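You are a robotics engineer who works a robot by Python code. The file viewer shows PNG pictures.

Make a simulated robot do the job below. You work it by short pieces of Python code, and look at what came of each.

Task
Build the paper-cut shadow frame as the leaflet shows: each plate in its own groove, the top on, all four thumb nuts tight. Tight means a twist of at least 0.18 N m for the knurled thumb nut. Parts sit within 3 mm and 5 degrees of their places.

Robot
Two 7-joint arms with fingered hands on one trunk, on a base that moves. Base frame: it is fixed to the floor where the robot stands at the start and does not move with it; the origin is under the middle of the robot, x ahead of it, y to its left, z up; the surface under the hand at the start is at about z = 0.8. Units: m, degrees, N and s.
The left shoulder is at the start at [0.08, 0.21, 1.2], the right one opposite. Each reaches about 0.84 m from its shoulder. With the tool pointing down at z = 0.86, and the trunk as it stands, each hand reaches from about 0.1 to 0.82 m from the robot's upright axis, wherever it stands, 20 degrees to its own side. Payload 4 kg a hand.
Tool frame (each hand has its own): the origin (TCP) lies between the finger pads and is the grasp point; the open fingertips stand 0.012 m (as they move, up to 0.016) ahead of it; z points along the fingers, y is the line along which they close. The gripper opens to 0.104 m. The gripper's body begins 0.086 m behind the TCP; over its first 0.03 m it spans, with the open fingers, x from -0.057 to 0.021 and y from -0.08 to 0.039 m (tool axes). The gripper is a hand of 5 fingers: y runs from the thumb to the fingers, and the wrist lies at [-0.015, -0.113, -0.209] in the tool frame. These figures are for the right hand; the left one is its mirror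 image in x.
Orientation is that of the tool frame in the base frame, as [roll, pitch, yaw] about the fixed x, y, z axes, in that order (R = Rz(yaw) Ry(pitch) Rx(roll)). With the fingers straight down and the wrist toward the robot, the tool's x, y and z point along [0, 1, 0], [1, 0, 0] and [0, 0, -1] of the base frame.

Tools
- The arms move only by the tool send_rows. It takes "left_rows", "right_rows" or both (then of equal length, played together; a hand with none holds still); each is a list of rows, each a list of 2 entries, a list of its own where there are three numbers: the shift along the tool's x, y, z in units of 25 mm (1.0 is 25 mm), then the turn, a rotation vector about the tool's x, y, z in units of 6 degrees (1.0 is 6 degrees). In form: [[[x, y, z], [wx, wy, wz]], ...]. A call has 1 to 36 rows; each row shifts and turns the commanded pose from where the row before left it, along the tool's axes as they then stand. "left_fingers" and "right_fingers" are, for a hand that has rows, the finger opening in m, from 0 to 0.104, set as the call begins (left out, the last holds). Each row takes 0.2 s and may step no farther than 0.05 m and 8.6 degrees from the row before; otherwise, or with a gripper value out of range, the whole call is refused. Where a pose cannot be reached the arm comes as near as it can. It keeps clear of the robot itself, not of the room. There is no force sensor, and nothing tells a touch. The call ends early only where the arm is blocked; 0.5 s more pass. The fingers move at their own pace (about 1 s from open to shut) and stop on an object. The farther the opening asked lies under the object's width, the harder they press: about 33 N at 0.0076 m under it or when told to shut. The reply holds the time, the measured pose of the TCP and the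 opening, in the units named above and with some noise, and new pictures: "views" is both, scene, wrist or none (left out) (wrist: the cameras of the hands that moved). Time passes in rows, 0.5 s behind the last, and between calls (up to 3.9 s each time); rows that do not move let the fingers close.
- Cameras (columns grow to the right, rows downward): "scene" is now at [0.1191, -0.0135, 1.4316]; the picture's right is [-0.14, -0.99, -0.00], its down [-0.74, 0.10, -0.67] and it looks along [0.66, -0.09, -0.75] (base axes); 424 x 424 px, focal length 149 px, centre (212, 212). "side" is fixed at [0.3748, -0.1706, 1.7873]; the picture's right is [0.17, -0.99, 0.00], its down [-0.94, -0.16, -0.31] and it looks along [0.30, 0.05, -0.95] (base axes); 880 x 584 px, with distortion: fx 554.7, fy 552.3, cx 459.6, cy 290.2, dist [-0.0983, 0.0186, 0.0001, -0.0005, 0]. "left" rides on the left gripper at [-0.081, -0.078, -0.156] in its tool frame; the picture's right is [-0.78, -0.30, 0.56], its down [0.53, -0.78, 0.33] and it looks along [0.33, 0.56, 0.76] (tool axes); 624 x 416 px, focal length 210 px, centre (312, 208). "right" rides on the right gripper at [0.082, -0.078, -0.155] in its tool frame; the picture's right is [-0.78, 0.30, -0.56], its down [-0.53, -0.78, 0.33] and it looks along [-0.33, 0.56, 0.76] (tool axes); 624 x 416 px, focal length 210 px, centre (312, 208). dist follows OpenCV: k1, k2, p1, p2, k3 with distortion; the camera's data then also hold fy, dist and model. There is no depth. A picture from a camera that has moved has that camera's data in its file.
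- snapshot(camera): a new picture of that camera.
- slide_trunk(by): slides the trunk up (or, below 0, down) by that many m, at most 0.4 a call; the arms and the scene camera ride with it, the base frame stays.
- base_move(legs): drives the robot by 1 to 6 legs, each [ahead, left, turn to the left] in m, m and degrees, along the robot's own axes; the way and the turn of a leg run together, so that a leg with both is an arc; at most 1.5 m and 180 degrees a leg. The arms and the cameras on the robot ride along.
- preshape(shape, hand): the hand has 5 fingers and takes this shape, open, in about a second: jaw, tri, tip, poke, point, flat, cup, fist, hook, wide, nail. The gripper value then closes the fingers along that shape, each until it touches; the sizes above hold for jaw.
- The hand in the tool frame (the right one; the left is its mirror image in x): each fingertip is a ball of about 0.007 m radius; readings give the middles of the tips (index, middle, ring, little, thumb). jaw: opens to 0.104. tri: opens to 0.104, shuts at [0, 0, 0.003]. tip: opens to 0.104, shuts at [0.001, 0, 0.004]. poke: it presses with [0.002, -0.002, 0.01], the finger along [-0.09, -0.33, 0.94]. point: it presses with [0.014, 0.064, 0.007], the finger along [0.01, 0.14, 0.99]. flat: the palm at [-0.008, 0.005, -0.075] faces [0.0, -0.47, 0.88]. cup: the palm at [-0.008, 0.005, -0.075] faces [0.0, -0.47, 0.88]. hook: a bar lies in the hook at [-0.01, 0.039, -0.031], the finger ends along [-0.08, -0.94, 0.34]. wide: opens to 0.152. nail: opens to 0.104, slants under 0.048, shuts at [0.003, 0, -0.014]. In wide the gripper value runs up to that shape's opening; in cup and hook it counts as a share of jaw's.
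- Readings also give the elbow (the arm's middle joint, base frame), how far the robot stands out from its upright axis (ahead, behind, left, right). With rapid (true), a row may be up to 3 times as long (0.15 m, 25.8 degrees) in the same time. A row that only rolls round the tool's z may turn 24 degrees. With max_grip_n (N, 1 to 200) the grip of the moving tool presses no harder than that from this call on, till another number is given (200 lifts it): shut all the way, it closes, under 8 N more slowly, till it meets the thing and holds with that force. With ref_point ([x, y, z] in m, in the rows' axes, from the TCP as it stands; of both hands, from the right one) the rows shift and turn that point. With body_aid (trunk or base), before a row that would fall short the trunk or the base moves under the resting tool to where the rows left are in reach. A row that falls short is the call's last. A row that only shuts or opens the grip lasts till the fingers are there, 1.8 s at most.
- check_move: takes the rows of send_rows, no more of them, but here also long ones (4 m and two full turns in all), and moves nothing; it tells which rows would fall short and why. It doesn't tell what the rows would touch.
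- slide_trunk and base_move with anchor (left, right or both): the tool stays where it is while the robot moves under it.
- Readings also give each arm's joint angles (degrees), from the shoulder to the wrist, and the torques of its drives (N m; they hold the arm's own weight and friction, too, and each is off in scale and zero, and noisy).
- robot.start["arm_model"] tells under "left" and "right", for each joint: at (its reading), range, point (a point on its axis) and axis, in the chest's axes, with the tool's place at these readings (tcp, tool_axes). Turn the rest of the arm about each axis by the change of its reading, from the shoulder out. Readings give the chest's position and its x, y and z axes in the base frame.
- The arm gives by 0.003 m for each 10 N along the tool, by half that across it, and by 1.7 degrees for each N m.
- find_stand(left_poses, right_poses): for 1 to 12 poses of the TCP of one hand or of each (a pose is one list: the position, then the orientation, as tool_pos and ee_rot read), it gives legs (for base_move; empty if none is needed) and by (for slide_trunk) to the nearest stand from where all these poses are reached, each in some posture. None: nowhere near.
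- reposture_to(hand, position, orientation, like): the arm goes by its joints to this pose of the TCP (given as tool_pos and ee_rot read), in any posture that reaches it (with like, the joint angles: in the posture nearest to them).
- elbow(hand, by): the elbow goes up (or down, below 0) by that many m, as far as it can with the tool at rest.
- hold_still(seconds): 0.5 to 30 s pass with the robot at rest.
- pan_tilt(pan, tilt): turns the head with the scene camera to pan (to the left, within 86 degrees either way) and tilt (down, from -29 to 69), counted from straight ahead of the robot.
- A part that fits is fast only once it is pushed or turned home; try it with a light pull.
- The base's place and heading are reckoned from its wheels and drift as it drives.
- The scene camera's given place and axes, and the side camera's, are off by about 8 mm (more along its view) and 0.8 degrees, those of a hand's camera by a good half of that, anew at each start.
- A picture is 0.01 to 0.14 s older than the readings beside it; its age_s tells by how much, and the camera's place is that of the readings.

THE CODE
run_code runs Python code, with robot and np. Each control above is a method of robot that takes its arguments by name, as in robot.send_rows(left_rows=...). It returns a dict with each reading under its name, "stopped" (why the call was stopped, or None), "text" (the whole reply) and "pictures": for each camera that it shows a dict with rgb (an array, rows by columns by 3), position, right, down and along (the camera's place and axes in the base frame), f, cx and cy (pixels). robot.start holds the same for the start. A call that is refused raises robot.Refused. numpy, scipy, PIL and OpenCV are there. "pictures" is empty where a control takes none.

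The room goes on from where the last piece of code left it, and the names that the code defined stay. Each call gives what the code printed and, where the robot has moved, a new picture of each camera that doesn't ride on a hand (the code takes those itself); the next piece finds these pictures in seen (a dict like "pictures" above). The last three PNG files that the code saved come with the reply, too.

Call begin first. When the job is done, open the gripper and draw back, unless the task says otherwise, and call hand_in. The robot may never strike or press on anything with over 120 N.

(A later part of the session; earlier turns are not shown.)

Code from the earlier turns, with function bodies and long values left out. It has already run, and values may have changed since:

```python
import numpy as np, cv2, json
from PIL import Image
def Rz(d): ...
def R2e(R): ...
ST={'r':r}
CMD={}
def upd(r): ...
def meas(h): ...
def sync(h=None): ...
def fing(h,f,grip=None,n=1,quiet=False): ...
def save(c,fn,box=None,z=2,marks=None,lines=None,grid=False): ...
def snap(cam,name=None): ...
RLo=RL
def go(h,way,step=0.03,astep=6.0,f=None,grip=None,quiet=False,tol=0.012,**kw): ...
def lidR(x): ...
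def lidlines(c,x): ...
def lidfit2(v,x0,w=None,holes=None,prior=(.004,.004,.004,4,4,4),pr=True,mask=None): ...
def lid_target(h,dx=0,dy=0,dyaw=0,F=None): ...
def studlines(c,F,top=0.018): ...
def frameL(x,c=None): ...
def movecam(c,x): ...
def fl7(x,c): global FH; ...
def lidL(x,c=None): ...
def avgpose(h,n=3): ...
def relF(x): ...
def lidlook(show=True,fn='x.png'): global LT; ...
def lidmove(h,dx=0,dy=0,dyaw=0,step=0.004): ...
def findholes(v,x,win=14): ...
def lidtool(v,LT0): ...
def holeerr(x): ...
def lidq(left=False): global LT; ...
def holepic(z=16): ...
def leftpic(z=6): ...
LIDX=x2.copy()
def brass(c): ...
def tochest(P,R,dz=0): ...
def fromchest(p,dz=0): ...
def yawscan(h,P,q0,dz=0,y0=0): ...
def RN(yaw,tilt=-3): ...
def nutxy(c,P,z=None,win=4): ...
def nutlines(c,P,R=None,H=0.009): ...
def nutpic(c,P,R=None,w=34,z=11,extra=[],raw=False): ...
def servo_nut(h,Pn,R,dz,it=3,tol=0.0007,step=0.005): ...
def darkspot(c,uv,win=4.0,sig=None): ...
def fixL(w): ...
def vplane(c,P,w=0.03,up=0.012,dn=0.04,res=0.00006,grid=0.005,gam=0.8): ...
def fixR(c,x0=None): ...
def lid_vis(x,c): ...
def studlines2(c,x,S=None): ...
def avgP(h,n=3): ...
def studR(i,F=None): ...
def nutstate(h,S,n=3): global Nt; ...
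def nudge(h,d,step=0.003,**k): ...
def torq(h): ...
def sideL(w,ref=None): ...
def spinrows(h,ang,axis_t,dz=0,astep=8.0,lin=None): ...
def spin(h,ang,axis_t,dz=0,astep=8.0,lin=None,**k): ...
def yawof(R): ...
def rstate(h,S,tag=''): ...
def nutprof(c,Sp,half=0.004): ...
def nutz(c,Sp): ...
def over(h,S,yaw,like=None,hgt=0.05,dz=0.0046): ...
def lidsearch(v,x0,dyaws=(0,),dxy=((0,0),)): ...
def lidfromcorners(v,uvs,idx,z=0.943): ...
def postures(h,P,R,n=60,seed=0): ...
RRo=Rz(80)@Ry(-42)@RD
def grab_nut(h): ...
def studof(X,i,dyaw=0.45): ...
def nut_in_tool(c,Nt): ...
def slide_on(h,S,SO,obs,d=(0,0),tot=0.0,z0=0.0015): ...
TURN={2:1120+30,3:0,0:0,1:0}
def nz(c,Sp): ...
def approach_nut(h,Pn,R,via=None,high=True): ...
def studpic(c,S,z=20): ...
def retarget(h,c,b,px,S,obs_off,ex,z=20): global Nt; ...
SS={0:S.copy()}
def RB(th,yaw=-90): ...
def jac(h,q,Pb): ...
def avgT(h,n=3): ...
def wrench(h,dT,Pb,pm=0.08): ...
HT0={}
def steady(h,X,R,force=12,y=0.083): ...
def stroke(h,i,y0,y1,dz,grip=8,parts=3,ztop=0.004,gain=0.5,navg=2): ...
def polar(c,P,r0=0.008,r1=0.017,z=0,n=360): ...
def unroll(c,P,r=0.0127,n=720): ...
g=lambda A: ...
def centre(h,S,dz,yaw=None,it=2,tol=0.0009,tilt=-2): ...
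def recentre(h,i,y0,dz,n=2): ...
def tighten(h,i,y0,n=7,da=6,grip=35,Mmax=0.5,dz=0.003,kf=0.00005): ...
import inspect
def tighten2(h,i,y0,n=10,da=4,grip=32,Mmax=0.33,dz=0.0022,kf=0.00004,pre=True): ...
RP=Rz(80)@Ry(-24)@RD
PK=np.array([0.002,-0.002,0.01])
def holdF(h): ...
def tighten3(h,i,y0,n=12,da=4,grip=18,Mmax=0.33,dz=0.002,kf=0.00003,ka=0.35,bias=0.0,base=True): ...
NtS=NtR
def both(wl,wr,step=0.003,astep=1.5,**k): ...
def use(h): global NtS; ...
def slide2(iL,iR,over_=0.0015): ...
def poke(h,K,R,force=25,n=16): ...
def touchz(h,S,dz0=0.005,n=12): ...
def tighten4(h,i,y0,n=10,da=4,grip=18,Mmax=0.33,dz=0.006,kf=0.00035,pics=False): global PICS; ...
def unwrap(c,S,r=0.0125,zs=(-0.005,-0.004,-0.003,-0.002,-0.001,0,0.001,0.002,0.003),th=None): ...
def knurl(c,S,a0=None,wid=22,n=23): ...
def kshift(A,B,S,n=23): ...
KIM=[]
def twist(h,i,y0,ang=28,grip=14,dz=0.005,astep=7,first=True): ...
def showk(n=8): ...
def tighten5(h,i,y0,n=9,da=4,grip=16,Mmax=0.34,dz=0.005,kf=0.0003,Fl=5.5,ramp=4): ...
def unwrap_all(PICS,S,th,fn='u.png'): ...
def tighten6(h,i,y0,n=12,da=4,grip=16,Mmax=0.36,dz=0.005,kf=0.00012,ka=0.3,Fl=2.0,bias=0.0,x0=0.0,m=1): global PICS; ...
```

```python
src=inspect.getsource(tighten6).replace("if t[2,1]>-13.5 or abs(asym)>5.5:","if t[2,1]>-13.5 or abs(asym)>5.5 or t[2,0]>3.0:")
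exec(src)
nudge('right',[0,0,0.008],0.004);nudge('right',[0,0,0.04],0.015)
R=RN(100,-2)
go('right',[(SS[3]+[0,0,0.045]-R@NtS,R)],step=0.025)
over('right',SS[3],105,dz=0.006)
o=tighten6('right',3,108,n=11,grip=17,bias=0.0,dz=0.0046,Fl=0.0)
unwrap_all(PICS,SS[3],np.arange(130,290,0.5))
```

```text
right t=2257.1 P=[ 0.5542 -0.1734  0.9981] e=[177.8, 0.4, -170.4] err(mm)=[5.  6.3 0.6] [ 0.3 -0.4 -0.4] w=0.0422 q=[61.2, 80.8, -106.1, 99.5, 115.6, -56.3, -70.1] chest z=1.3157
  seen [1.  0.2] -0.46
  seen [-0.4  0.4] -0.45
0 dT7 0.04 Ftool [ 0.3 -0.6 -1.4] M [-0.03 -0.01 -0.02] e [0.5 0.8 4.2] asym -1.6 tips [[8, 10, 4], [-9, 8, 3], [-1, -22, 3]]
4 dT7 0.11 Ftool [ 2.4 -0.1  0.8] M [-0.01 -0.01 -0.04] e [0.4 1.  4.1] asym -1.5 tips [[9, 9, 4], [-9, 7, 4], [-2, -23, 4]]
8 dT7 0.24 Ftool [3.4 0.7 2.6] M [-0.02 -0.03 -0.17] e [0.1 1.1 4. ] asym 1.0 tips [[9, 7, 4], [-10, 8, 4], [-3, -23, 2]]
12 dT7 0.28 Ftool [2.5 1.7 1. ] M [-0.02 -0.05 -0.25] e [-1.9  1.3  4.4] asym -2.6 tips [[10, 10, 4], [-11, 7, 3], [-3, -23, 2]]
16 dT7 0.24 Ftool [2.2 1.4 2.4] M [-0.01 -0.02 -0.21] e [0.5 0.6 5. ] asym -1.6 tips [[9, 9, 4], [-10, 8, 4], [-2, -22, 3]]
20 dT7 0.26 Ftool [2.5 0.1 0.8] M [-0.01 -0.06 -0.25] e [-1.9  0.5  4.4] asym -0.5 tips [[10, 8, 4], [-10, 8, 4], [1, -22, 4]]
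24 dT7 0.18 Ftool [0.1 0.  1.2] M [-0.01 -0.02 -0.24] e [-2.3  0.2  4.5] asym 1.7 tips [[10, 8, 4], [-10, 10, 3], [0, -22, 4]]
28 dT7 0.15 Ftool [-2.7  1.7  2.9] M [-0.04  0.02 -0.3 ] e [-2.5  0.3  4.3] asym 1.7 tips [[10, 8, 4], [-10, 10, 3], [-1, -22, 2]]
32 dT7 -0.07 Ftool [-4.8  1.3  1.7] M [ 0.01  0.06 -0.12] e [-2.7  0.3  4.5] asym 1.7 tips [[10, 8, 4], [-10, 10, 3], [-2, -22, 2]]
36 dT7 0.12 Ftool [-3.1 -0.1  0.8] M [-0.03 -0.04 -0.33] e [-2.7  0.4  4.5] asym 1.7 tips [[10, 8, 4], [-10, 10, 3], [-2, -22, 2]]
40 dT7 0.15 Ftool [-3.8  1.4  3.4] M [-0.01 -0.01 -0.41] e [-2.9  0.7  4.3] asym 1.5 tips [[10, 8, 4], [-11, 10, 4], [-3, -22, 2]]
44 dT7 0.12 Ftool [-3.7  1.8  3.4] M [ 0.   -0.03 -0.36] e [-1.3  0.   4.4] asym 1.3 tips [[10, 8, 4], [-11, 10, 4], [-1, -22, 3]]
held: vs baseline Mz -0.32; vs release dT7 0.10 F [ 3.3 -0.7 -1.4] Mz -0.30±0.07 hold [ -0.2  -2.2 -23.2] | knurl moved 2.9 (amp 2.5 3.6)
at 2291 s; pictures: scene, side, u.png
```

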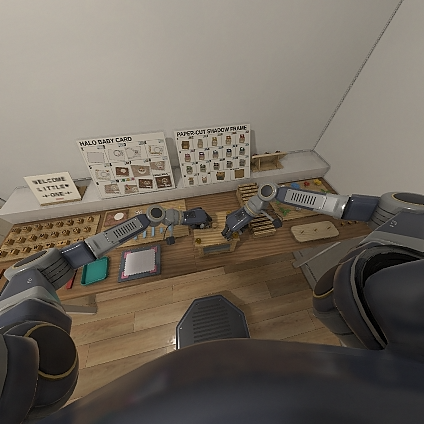

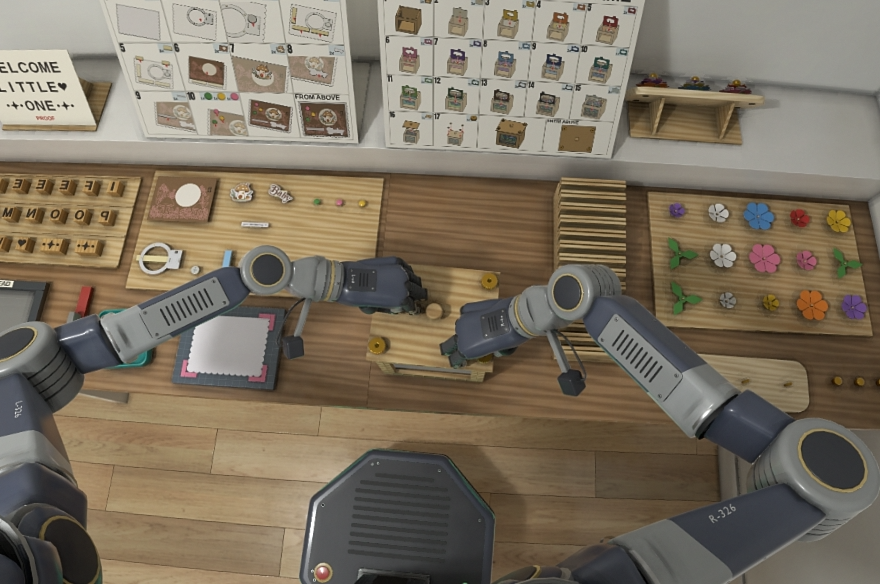

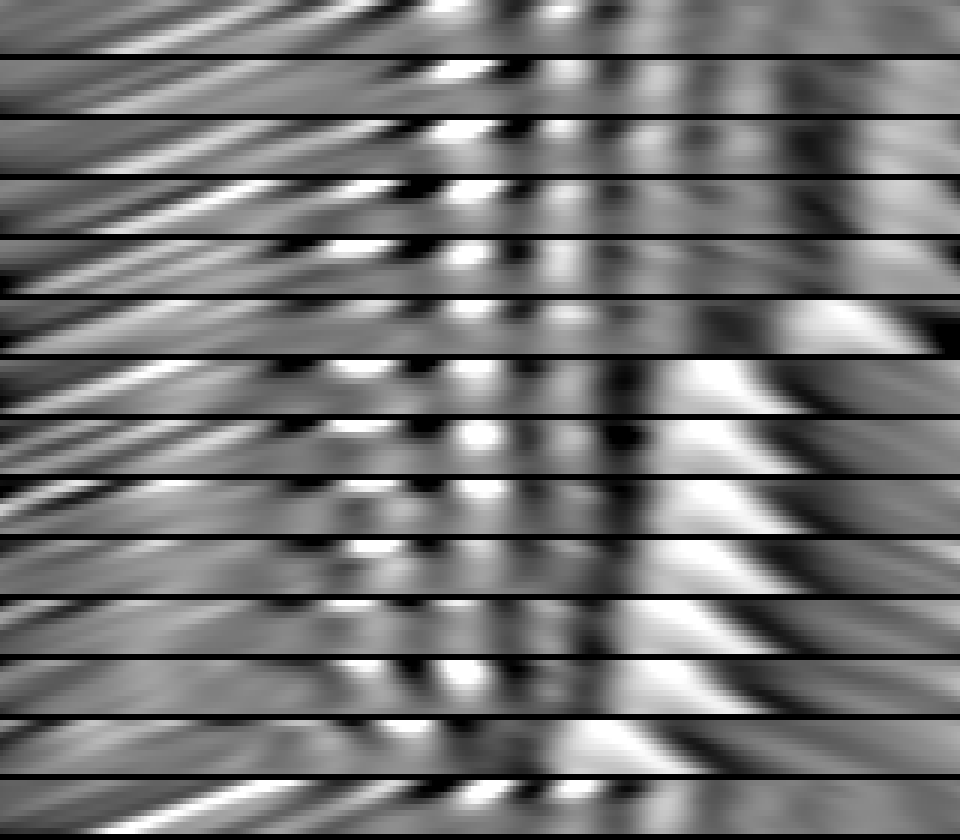

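```python
nudge('right',[0,0,0.008],0.004);nudge('right',[0,0,0.05],0.015)
nudge('left',[0,0,0.02],0.005,tol=0.03);nudge('left',[0,0,0.04],0.015);sync('left');HT0.pop('left',None)
use('left')
go('left',[(np.array([0.63,-0.01,1.03]),RN(-65,-2))],step=0.025)
r=upd(robot.preshape(shape='tri',hand='left'));fing('left',0.042,n=2);sync('left')
c=snap('left')
X=lidsearch(c,[0.602,-0.098,0.9435,4.6,0,0],dyaws=(-1.5,0,1.5),dxy=((0,0),(0.003,0),(-0.003,0),(0,0.003),(0,-0.003)));XL=X.copy()
for i in (0,2):
    S=studof(X,i);Pn,q=nutxy(c,S+[0,0,0.0025],win=5);print(i,S.round(4),Pn.round(4),round(float(q),2));SS[i]=np.r_[S[:2],0.9535]
save(c,'l.png',lines=lidlines(c,X))
KR=np.array([X[0],X[1],0.9454])+Rz(X[3])@np.array([0,-0.034,0])
go('right',[(np.array([0.60,-0.17,1.03]),RP)],step=0.025)
r=upd(robot.preshape(shape='poke',hand='right'));fing('right',0.0,grip=200,n=2);sync('right')
go('right',[(KR+[0,0,0.045]-RP@PK,RP)],step=0.02)
poke('right',KR,RP,force=24,n=13)
```

```text
left t=2297.0 P=[ 0.6311 -0.012   1.029 ] e=[178.2, 0.0, 25.1] err(mm)=[ 1.1 -2.  -1. ] [0.2 0.1 0.1] w=0.0002 q=[27.6, 97.7, -116.0, 91.9, 110.3, -25.9, -18.4] chest z=1.3211
left t=2300.1 P=[ 0.6316 -0.0118  1.0287] e=[178.3, 0.2, 25.0] err(mm)=[ 1.6 -1.8 -1.3] [ 0.2  0.3 -0. ] w=0.0411 q=[27.6, 97.6, -116.0, 91.7, 110.4, -26.1, -18.5] chest z=1.3211 [[-0.0076, 0.0283, 0.0042], [0.0094, 0.0281, 0.004], [0.0254, -0.007, -0.0549], [0.0365, -0.0072, -0.0618], [0.0001, -0.0295, 0.0039]]
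lid [ 0.6022 -0.098   0.9436  4.3329 -0.0103 -0.007 ] 64 73
0 [ 0.6552 -0.0112  0.9536] [ 0.6552 -0.0109  0.9561] -0.2
2 [ 0.5356 -0.0213  0.9536] [ 0.5354 -0.021   0.9561] -0.3
right t=2302.4 P=[ 0.6061 -0.1637  1.0346] e=[156.0, 0.2, 169.7] err(mm)=[6.1 6.3 4.6] [-0.  -0.2 -0.3] w=0.0435 q=[71.9, 70.9, -102.0, 95.5, 129.0, -48.6, -76.4] chest z=1.3172
right t=2304.8 P=[ 0.6062 -0.1635  1.0345] e=[156.0, 0.2, 169.7] err(mm)=[6.2 6.5 4.5] [-0.  -0.2 -0.3] w=0.0 q=[71.8, 70.9, -102.0, 95.5, 129.0, -48.6, -76.4] chest z=1.3172 [[0.0022, -0.0004, 0.0034], [-0.0089, -0.0045, -0.0471], [-0.0248, -0.0067, -0.0546], [-0.0369, -0.0088, -0.0621], [0.0061, -0.0022, -0.0411]]
right t=2306.0 P=[ 0.606  -0.1324  0.9959] e=[156.0, 0.2, 169.7] err(mm)=[-0.3  2.  -4.4] [-0.  -0.2 -0.3] w=0.0 q=[67.8, 66.1, -105.6, 93.4, 125.5, -43.2, -77.4] chest z=1.317
0 tip [ 2.1  2.3 11.5] in tool [ 3.  -0.1  2.9] F [-0.4 -1.   0.7]
1 tip [1.4 1.4 9. ] in tool [ 3.  -0.1  2.9] F [-0.4 -0.4  0.2]
2 tip [1.1 0.8 8.6] in tool [ 3.  -0.1  2.9] F [-0.3 -0.2 -0.2]
3 tip [1.1 1.6 5.2] in tool [ 3.  -0.1  2.9] F [ 0.2  0.3 -0.4]
4 tip [0.7 1.3 3.5] in tool [ 3.  -0.1  2.9] F [ 0.6  1.4 -1.8]
5 tip [0.7 3.1 4.8] in tool [2.6 1.2 2.9] F [-0.1 -0.1 -3.3]
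6 tip [1.8 2.6 4. ] in tool [1.6 0.5 3.1] F [ 0.7  1.3 -7. ]
7 tip [1.9 2.7 2.7] in tool [ 1.9 -0.9  2.9] F [  0.5  -0.  -10.4]
8 tip [1.6 3.4 3.9] in tool [2.4 0.7 2.9] F [  1.    1.3 -13.5]
9 tip [1.6 3.3 3.8] in tool [2.4 0.7 2.9] F [  2.8   2.9 -18.7]
10 tip [2.  3.  3.4] in tool [2. 0. 3.] F [  3.8   3.5 -22.1]
11 tip [2.5 3.5 4.3] in tool [1.5 0.9 3. ] F [  1.7   3.2 -24.5]
at 2315 s; pictures: scene, side, l.png
```

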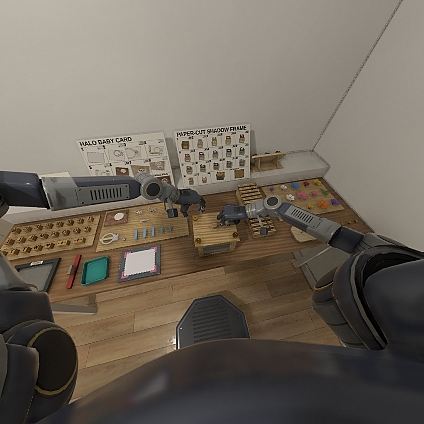

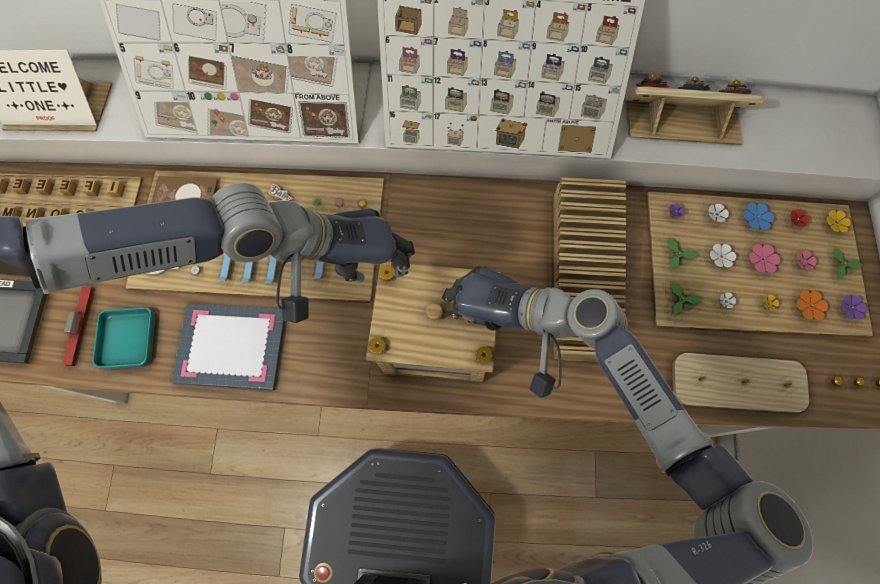

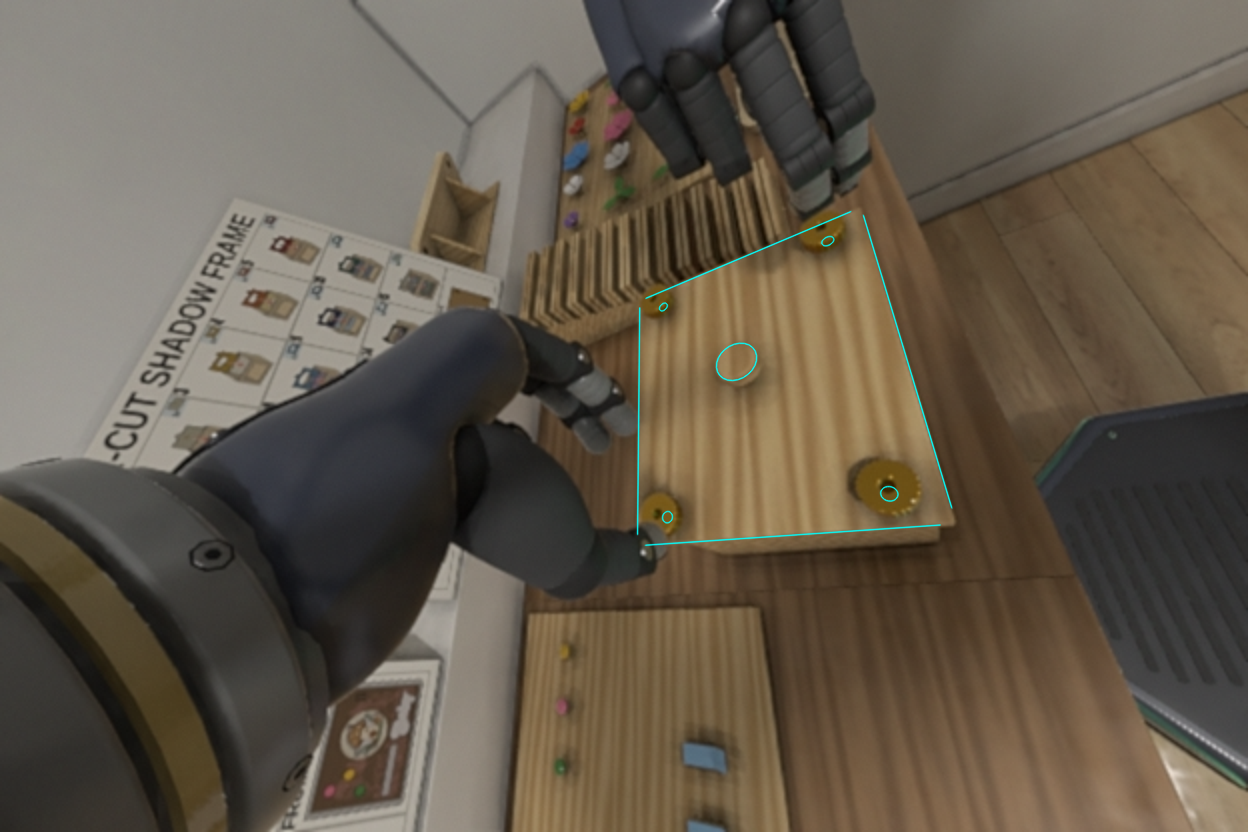

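```python
use('left')
R=RN(-45,-2);go('left',[(SS[0]+[0,0,0.05]-R@NtS,R)],step=0.025)
over('left',SS[0],-45,dz=0.005)
recentre('left',0,-45,0.005,1)
touchz('left',SS[0],dz0=0.004)
```

```text
left t=2317.3 P=[ 0.6541 -0.0113  1.0039] e=[177.9, -0.2, 45.0] err(mm)=[-1.4  0.3  0.4] [ 0.1 -0.2 -0. ] w=0.0411 q=[18.5, 103.8, -129.9, 92.3, 71.5, -15.1, 43.9] chest z=1.3193
  seen [ 0.9 -0.6] -0.34
0 tcp dz 1.9 tips z-S [-1.4 -1.2 -2.9] F [-0.5  0.3  0.8]
1 tcp dz 2.4 tips z-S [-0.8 -0.7 -2.4] F [-0.5  0.6  1.4]
2 tcp dz 2.1 tips z-S [-1.2 -1.  -2.7] F [-0.4  0.1  0.1]
3 tcp dz 1.1 tips z-S [-2.1 -2.  -3.7] F [-0.7  0.6  1.4]
4 tcp dz -0.4 tips z-S [-3.  -2.5 -5.3] F [-0.2  0.8 -1.2]
5 tcp dz -0.5 tips z-S [-2.8 -3.7 -5.4] F [-0.2  0.4 -2.4]
6 tcp dz 0.4 tips z-S [-2.5 -3.3 -4.5] F [-0.3  0.4 -1.7]
7 tcp dz -0.0 tips z-S [-2.8 -3.6 -5.1] F [ 0.5 -0.7 -7.3]
at 2334 s; pictures: scene, side
```

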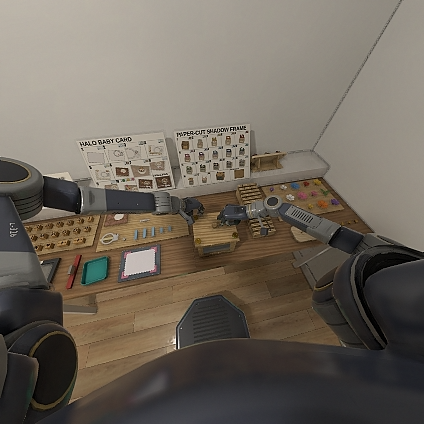

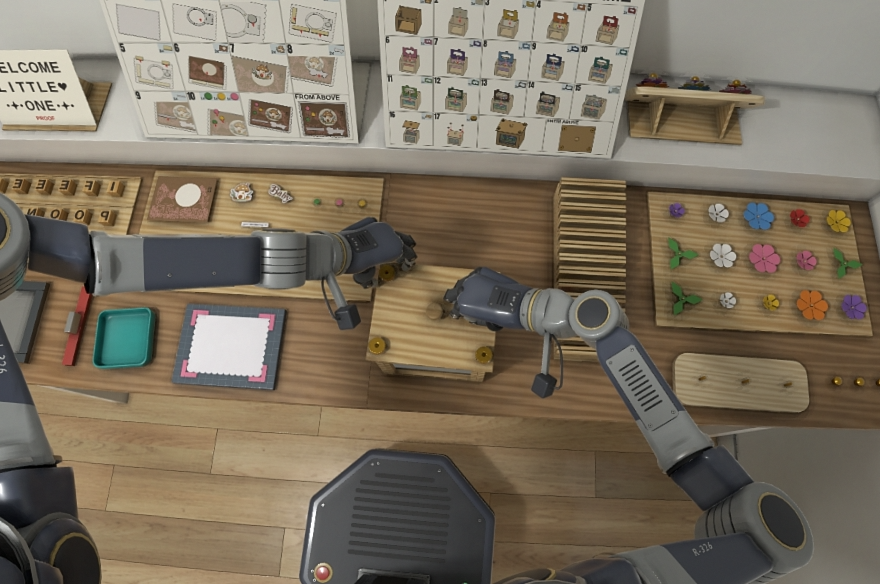

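```python
o=tighten6('left',0,-38,n=10,grip=17,bias=0.0,dz=0.0024,Fl=0.0,Mmax=0.34)
unwrap_all(PICS,SS[0],np.arange(100,260,0.5))
```

```text
seen [-1.  -0.1] -0.32
  seen [1.2 1.7] -0.36
0 dT7 0.02 Ftool [-0.9 -1.7  2.2] M [-0.   -0.    0.03] e [ 0.2 -0.2  2.8] asym 0.0 tips [[-8, 12, 4], [8, 12, 4], [1, -20, 1]]
4 dT7 -0.07 Ftool [-0.8 -1.   1.1] M [-0.02  0.04 -0.1 ] e [0.2 0.1 2.7] asym -0.1 tips [[-10, 12, 4], [10, 12, 4], [1, -20, 1]]
8 dT7 -0.05 Ftool [-1.3  0.2  3.8] M [-0.03  0.04 -0.09] e [0.7 0.2 2.6] asym -0.1 tips [[-10, 12, 4], [10, 12, 3], [-1, -20, 3]]
12 dT7 0.03 Ftool [-0.9  0.5  2.8] M [-0.04 -0.    0.01] e [2.3 0.7 3.1] asym -2.7 tips [[-11, 13, 4], [10, 11, 3], [-1, -20, 3]]
16 dT7 0.00 Ftool [-2.  -0.2  0.4] M [-0.04 -0.01 -0.09] e [2.6 0.3 2.9] asym -3.1 tips [[-9, 14, 5], [10, 11, 3], [-1, -20, 3]]
20 dT7 -0.04 Ftool [-3.8 -1.1 -0.4] M [-0.07 -0.01 -0.21] e [ 1.5 -0.4  3. ] asym -3.1 tips [[-9, 14, 5], [10, 11, 3], [-1, -19, 1]]
24 dT7 -0.01 Ftool [-4.5 -0.5 -1.3] M [-0.07 -0.02 -0.21] e [ 1.3 -0.8  2.8] asym -4.5 tips [[-9, 14, 5], [10, 9, 3], [-1, -20, 1]]
28 dT7 -0.01 Ftool [-5.6  0.4  1.3] M [-0.11 -0.01 -0.25] e [ 2.  -0.6  2.7] asym -5.1 tips [[-9, 14, 5], [9, 9, 3], [-1, -20, 1]]
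32 dT7 -0.02 Ftool [-5.4  0.6 -0.6] M [-0.12  0.01 -0.29] e [ 2.  -0.5  2.9] asym -5.1 tips [[-9, 14, 5], [9, 9, 3], [-1, -20, 1]]
36 dT7 -0.03 Ftool [-6.3  1.6 -0.6] M [-0.14  0.03 -0.37] e [ 3.2 -0.3  1.9] asym -5.1 tips [[-9, 14, 5], [9, 9, 3], [-1, -20, 1]]
40 dT7 0.19 Ftool [-8.4  1.5 -0.6] M [-0.17  0.04 -0.18] e [ 4.8 -1.6  1.5] asym -6.7 tips [[-9, 14, 5], [8, 7, 2], [7, -16, 1]]
slipping
held: vs baseline Mz -0.12; vs release dT7 0.22 F [-8.4 -2.9 -0.2] Mz -0.11±0.07 hold [  3.1   4.7 -21.5] | knurl moved 0.4 (amp 0.6 0.4)
at 2364 s; pictures: scene, side, u.png
```

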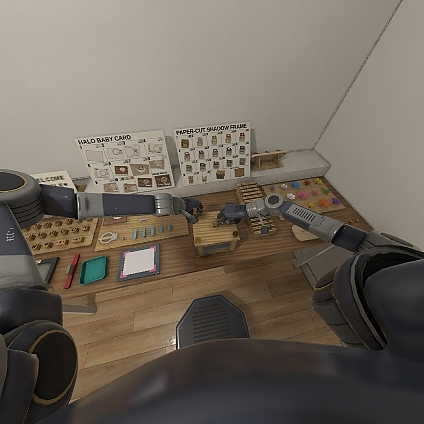

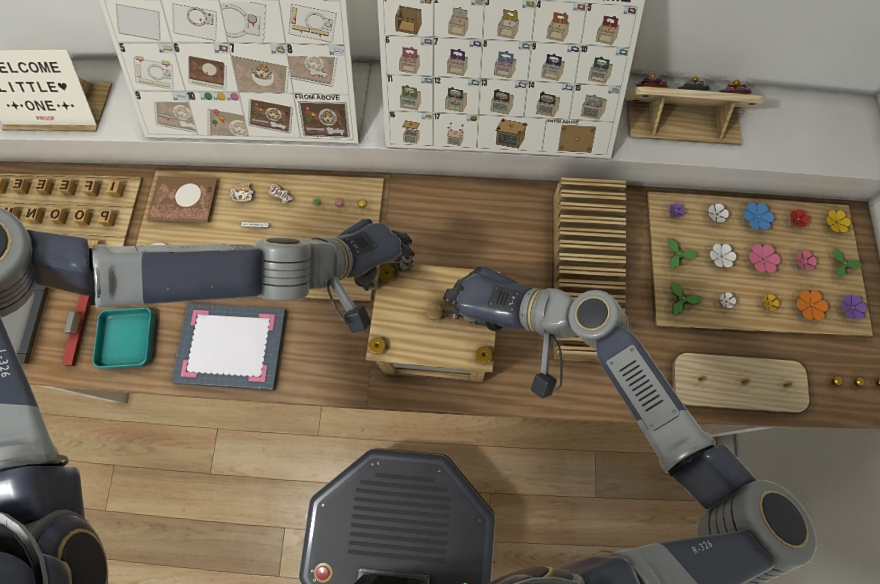

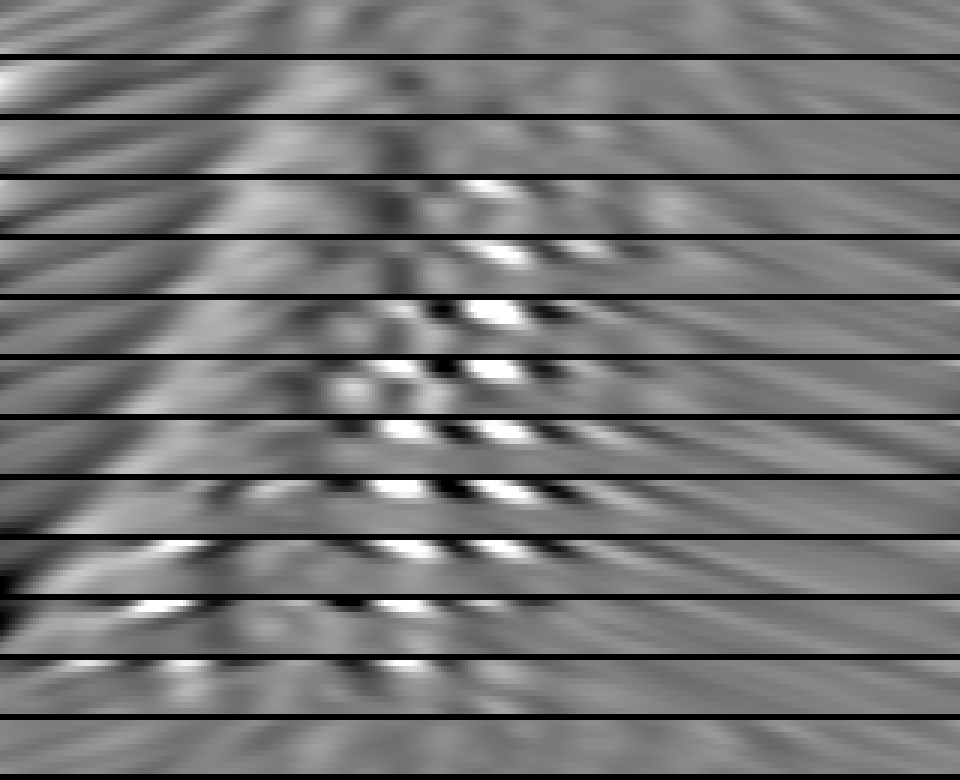

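```python
nudge('left',[0,0,0.008],0.004);nudge('left',[0,0,0.04],0.015)
R=RN(-55,-2);go('left',[(SS[2]+[0,0,0.048]-R@NtS,R)],step=0.025)
over('left',SS[2],-55,dz=0.004)
o=tighten6('left',2,-55,n=10,grip=17,bias=0.0,dz=0.0024,Fl=1.0,Mmax=0.34,ka=0.2,kf=0.0002)
unwrap_all(PICS,SS[2],np.arange(80,240,0.5))
```

```text
left t=2367.1 P=[ 0.5356 -0.0208  0.9993] e=[177.8, -0.3, 35.0] err(mm)=[-0.3  0.9 -2.2] [ 0.  -0.4 -0. ] w=0.0409 q=[30.3, 97.1, -119.8, 114.6, 49.1, -27.8, 50.9] chest z=1.3052
  seen [0.2 0.2] -0.32
  seen [-0.4  1.1] -0.3
0 dT7 -0.06 Ftool [1.8 0.2 2. ] M [-0.    0.02  0.  ] e [-0.6 -0.3  3.7] asym 4.0 tips [[-9, 12, 5], [9, 16, 4], [0, -18, 3]]
4 dT7 -0.09 Ftool [ 1.6 -2.6  0.9] M [ 0.01  0.01 -0.  ] e [-0.5 -0.1  3.4] asym 1.5 tips [[-10, 12, 5], [9, 14, 4], [-1, -18, 3]]
8 dT7 -0.26 Ftool [ 2.3 -0.2  3.6] M [ 0.03  0.03 -0.17] e [ 0.8 -1.7  4.6] asym 3.1 tips [[-8, 11, 5], [8, 14, 3], [-2, -18, 3]]
12 dT7 -0.24 Ftool [ 3.   0.4 -0.3] M [ 0.04 -0.02 -0.13] e [ 1.1 -1.8  5. ] asym 1.9 tips [[-8, 11, 5], [9, 13, 3], [-2, -18, 3]]
16 dT7 -0.27 Ftool [ 2.2 -1.7 -1.2] M [ 0.06 -0.05 -0.18] e [ 1.1 -1.5  5. ] asym 1.9 tips [[-8, 11, 5], [9, 13, 3], [-2, -18, 3]]
20 dT7 -0.36 Ftool [3.3 1.2 0.2] M [ 0.05 -0.06 -0.26] e [ 1.1 -1.4  5. ] asym 0.7 tips [[-10, 12, 5], [9, 13, 3], [-4, -19, 2]]
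24 dT7 -0.47 Ftool [ 4.7  1.  -0.6] M [ 0.01 -0.01 -0.39] e [-0.2 -1.5  2.9] asym 0.6 tips [[-10, 12, 5], [8, 13, 3], [-4, -19, 2]]
28 dT7 -0.36 Ftool [ 4.7  0.6 -1.7] M [ 0.06  0.01 -0.31] e [-1.3 -0.9  3.1] asym 3.8 tips [[-10, 10, 5], [9, 14, 3], [-3, -17, 3]]
32 dT7 -0.39 Ftool [ 4.9 -0.2 -4.2] M [ 0.06 -0.   -0.35] e [-3.2 -0.3  2.4] asym 5.1 tips [[-9, 10, 4], [8, 15, 3], [-3, -17, 3]]
36 dT7 -0.48 Ftool [ 5.4 -0.  -2.6] M [ 0.04 -0.01 -0.38] e [-3.  -0.1  2.2] asym 5.1 tips [[-9, 10, 4], [8, 15, 3], [-3, -17, 3]]
torque reached
held: vs baseline Mz -0.41; vs release dT7 -0.47 F [5.2 0.4 2.2] Mz -0.41±0.06 hold [  2.5   4.1 -21.4] | knurl moved -3.5 (amp 1.2 0.8)
at 2397 s; pictures: scene, side, u.png
```

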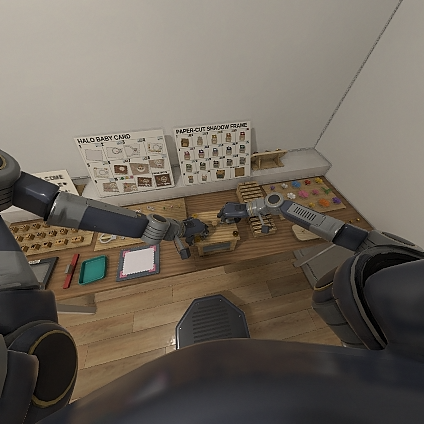

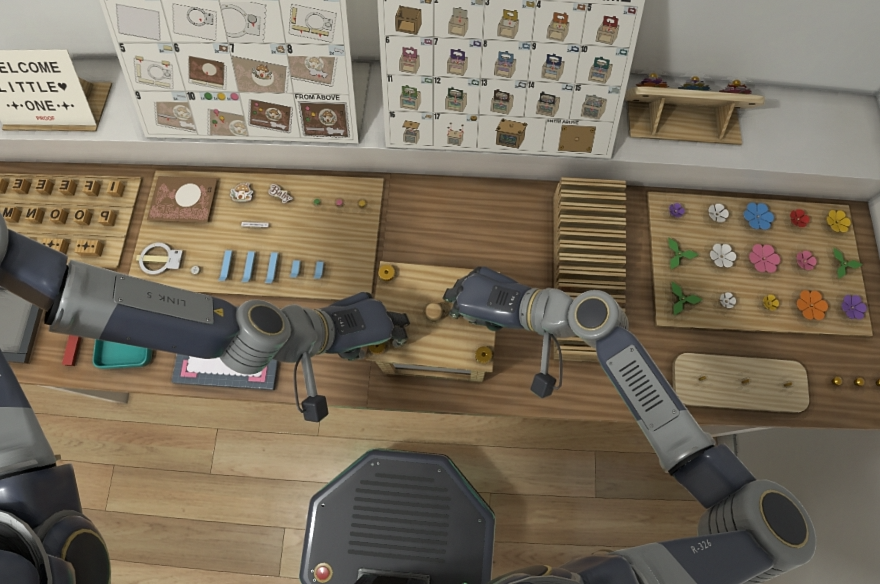

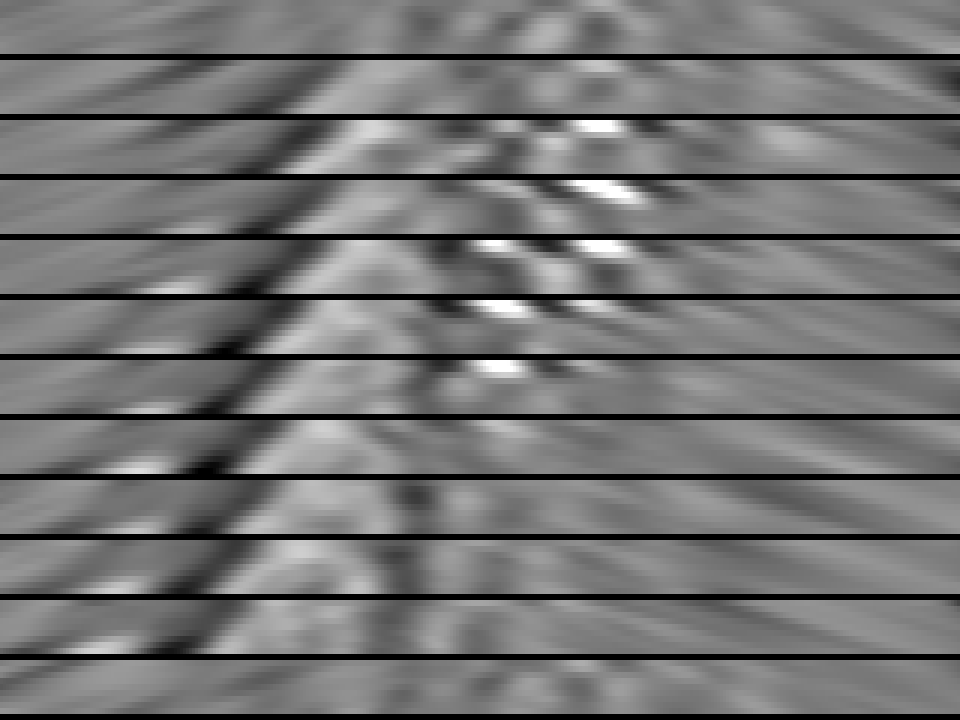

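```python
nudge('left',[0,0,0.008],0.004);nudge('left',[0,0,0.05],0.015)
nudge('right',[0,0,0.022],0.005,tol=0.03);nudge('right',[0,0,0.05],0.015);sync('right');HT0.pop('right',None)
go('right',[(np.array([0.58,-0.28,1.05]),RN(70,-10))],step=0.025)
r=upd(robot.preshape(shape='jaw',hand='right'));fing('right',0.06,n=2,quiet=True);sync('right')
go('left',[(np.array([0.64,-0.005,1.02]),RN(-62,-2))],step=0.025)
c=snap('left')
X=lidsearch(c,[0.602,-0.098,0.9435,4.3,0,0],dyaws=(-1.5,0,1.5),dxy=((0,0),(0.003,0),(-0.003,0),(0,0.003),(0,-0.003)));XL=X.copy()
print(LIDX, RLo.round(2), R2e(RLo), R2e(RRo))
save(c,'l.png',(260,60,580,330),z=3.5,lines=lidlines(c,X))
```

```text
right t=2404.8 P=[ 0.585  -0.2792  1.0492] e=[169.8, -0.2, 160.2] err(mm)=[ 5.   0.8 -0.8] [0.3 0.1 0.2] w=0.0 q=[85.1, 85.5, -102.8, 101.3, 127.1, -51.9, -67.9] chest z=1.314
left t=2409.3 P=[ 0.6403 -0.0033  1.0217] e=[177.7, 0.1, 28.1] err(mm)=[0.3 1.7 1.7] [-0.3 -0.1  0.1] w=0.043 q=[31.7, 91.4, -108.3, 91.4, 99.6, -32.8, -12.8] chest z=1.3074
lid [ 0.6025 -0.098   0.9427  4.4262 -0.0143  0.0076] 63 79
[ 0.6032 -0.0948  0.9425  3.8258 -0.2699 -0.2327] [[ 0.98  0.13  0.12]
 [ 0.17 -0.73 -0.66]
 [ 0.    0.67 -0.74]] [138.   0.  10.] [138.   0. 170.]
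at 2409 s; pictures: scene, side, l.png
```

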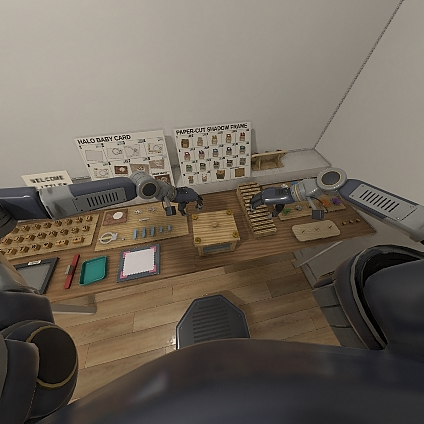

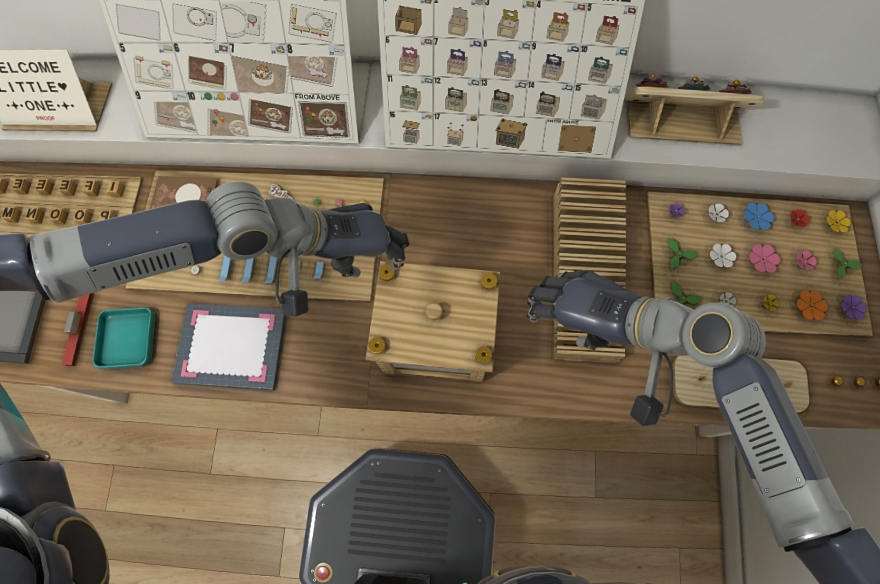

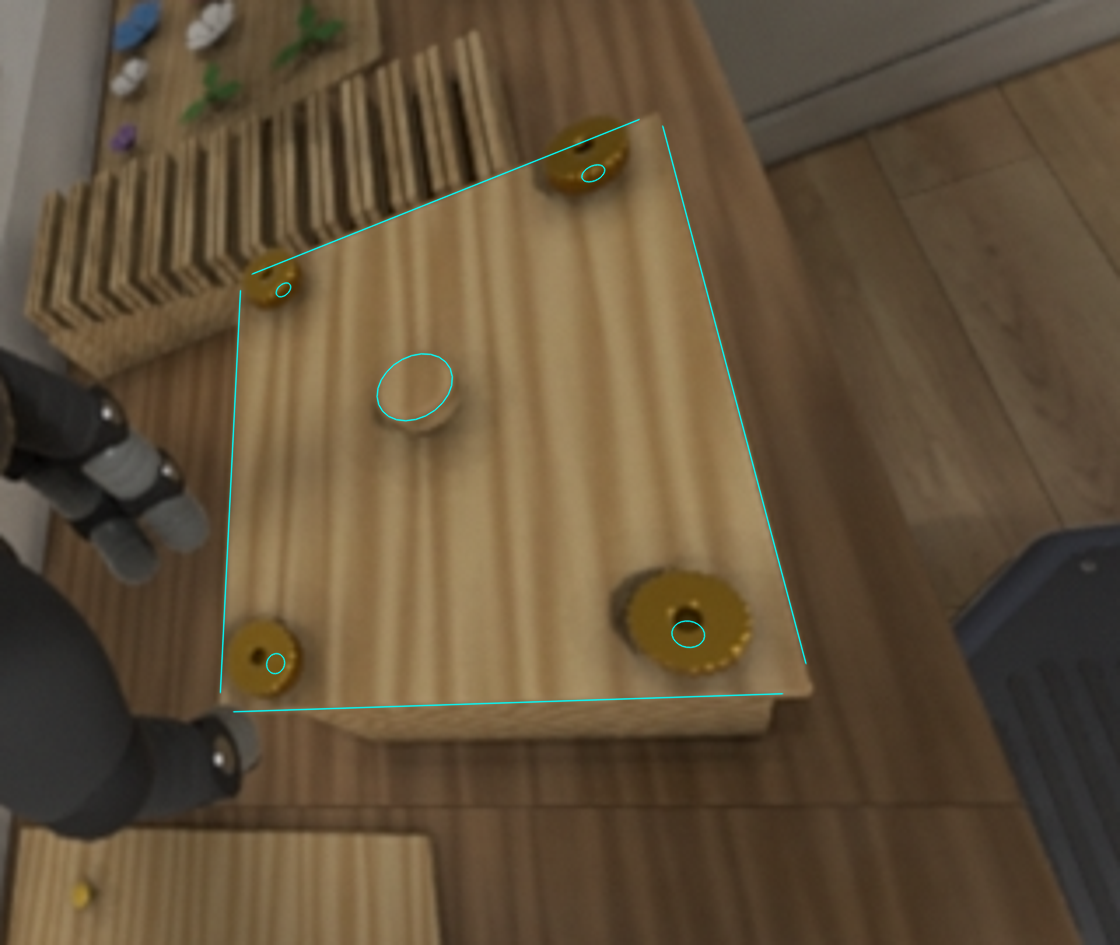

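```python
go('left',[(np.array([0.66,0.09,1.02]),RLo),(np.array([0.66,0.09,0.935]),RLo,0.015)],step=0.025)
cl=snap('left')
r=upd(robot.preshape(shape='tri',hand='right'));fing('right',0.04,n=2,quiet=True);sync('right')
go('right',[(np.array([0.655,-0.30,1.03]),RRo),(np.array([0.655,-0.30,0.945]),RRo,0.015)],step=0.025)
cr=snap('right')
ims=[vplane(cc,studof(X,i),w=0.024,up=0.014,dn=0.024,res=0.0001)[0] for cc,i in ((cl,0),(cl,2),(cr,1),(cr,3))]
Image.fromarray(np.vstack([np.hstack(ims[:2]),np.hstack(ims[2:])])).save('m.png')
save(cl,'l.png');save(cr,'r.png')
```

```text
left t=2413.2 P=[0.6606 0.0913 0.9345] e=[137.9, -0.1, 10.1] err(mm)=[ 0.6  1.3 -0.5] [-0.1 -0.1  0.1] w=0.043 q=[42.7, 48.4, -79.5, 45.6, 136.2, -75.2, -109.8] chest z=1.3155
right t=2418.8 P=[ 0.6525 -0.299   0.9449] e=[137.9, 0.0, 169.9] err(mm)=[-2.5  1.  -0.1] [ 0.1 -0.  -0.1] w=0.0413 q=[65.2, 52.8, -83.5, 42.3, 137.6, -89.4, -113.2] chest z=1.3156
at 2419 s; pictures: scene, side, m.png, l.png, r.png
```

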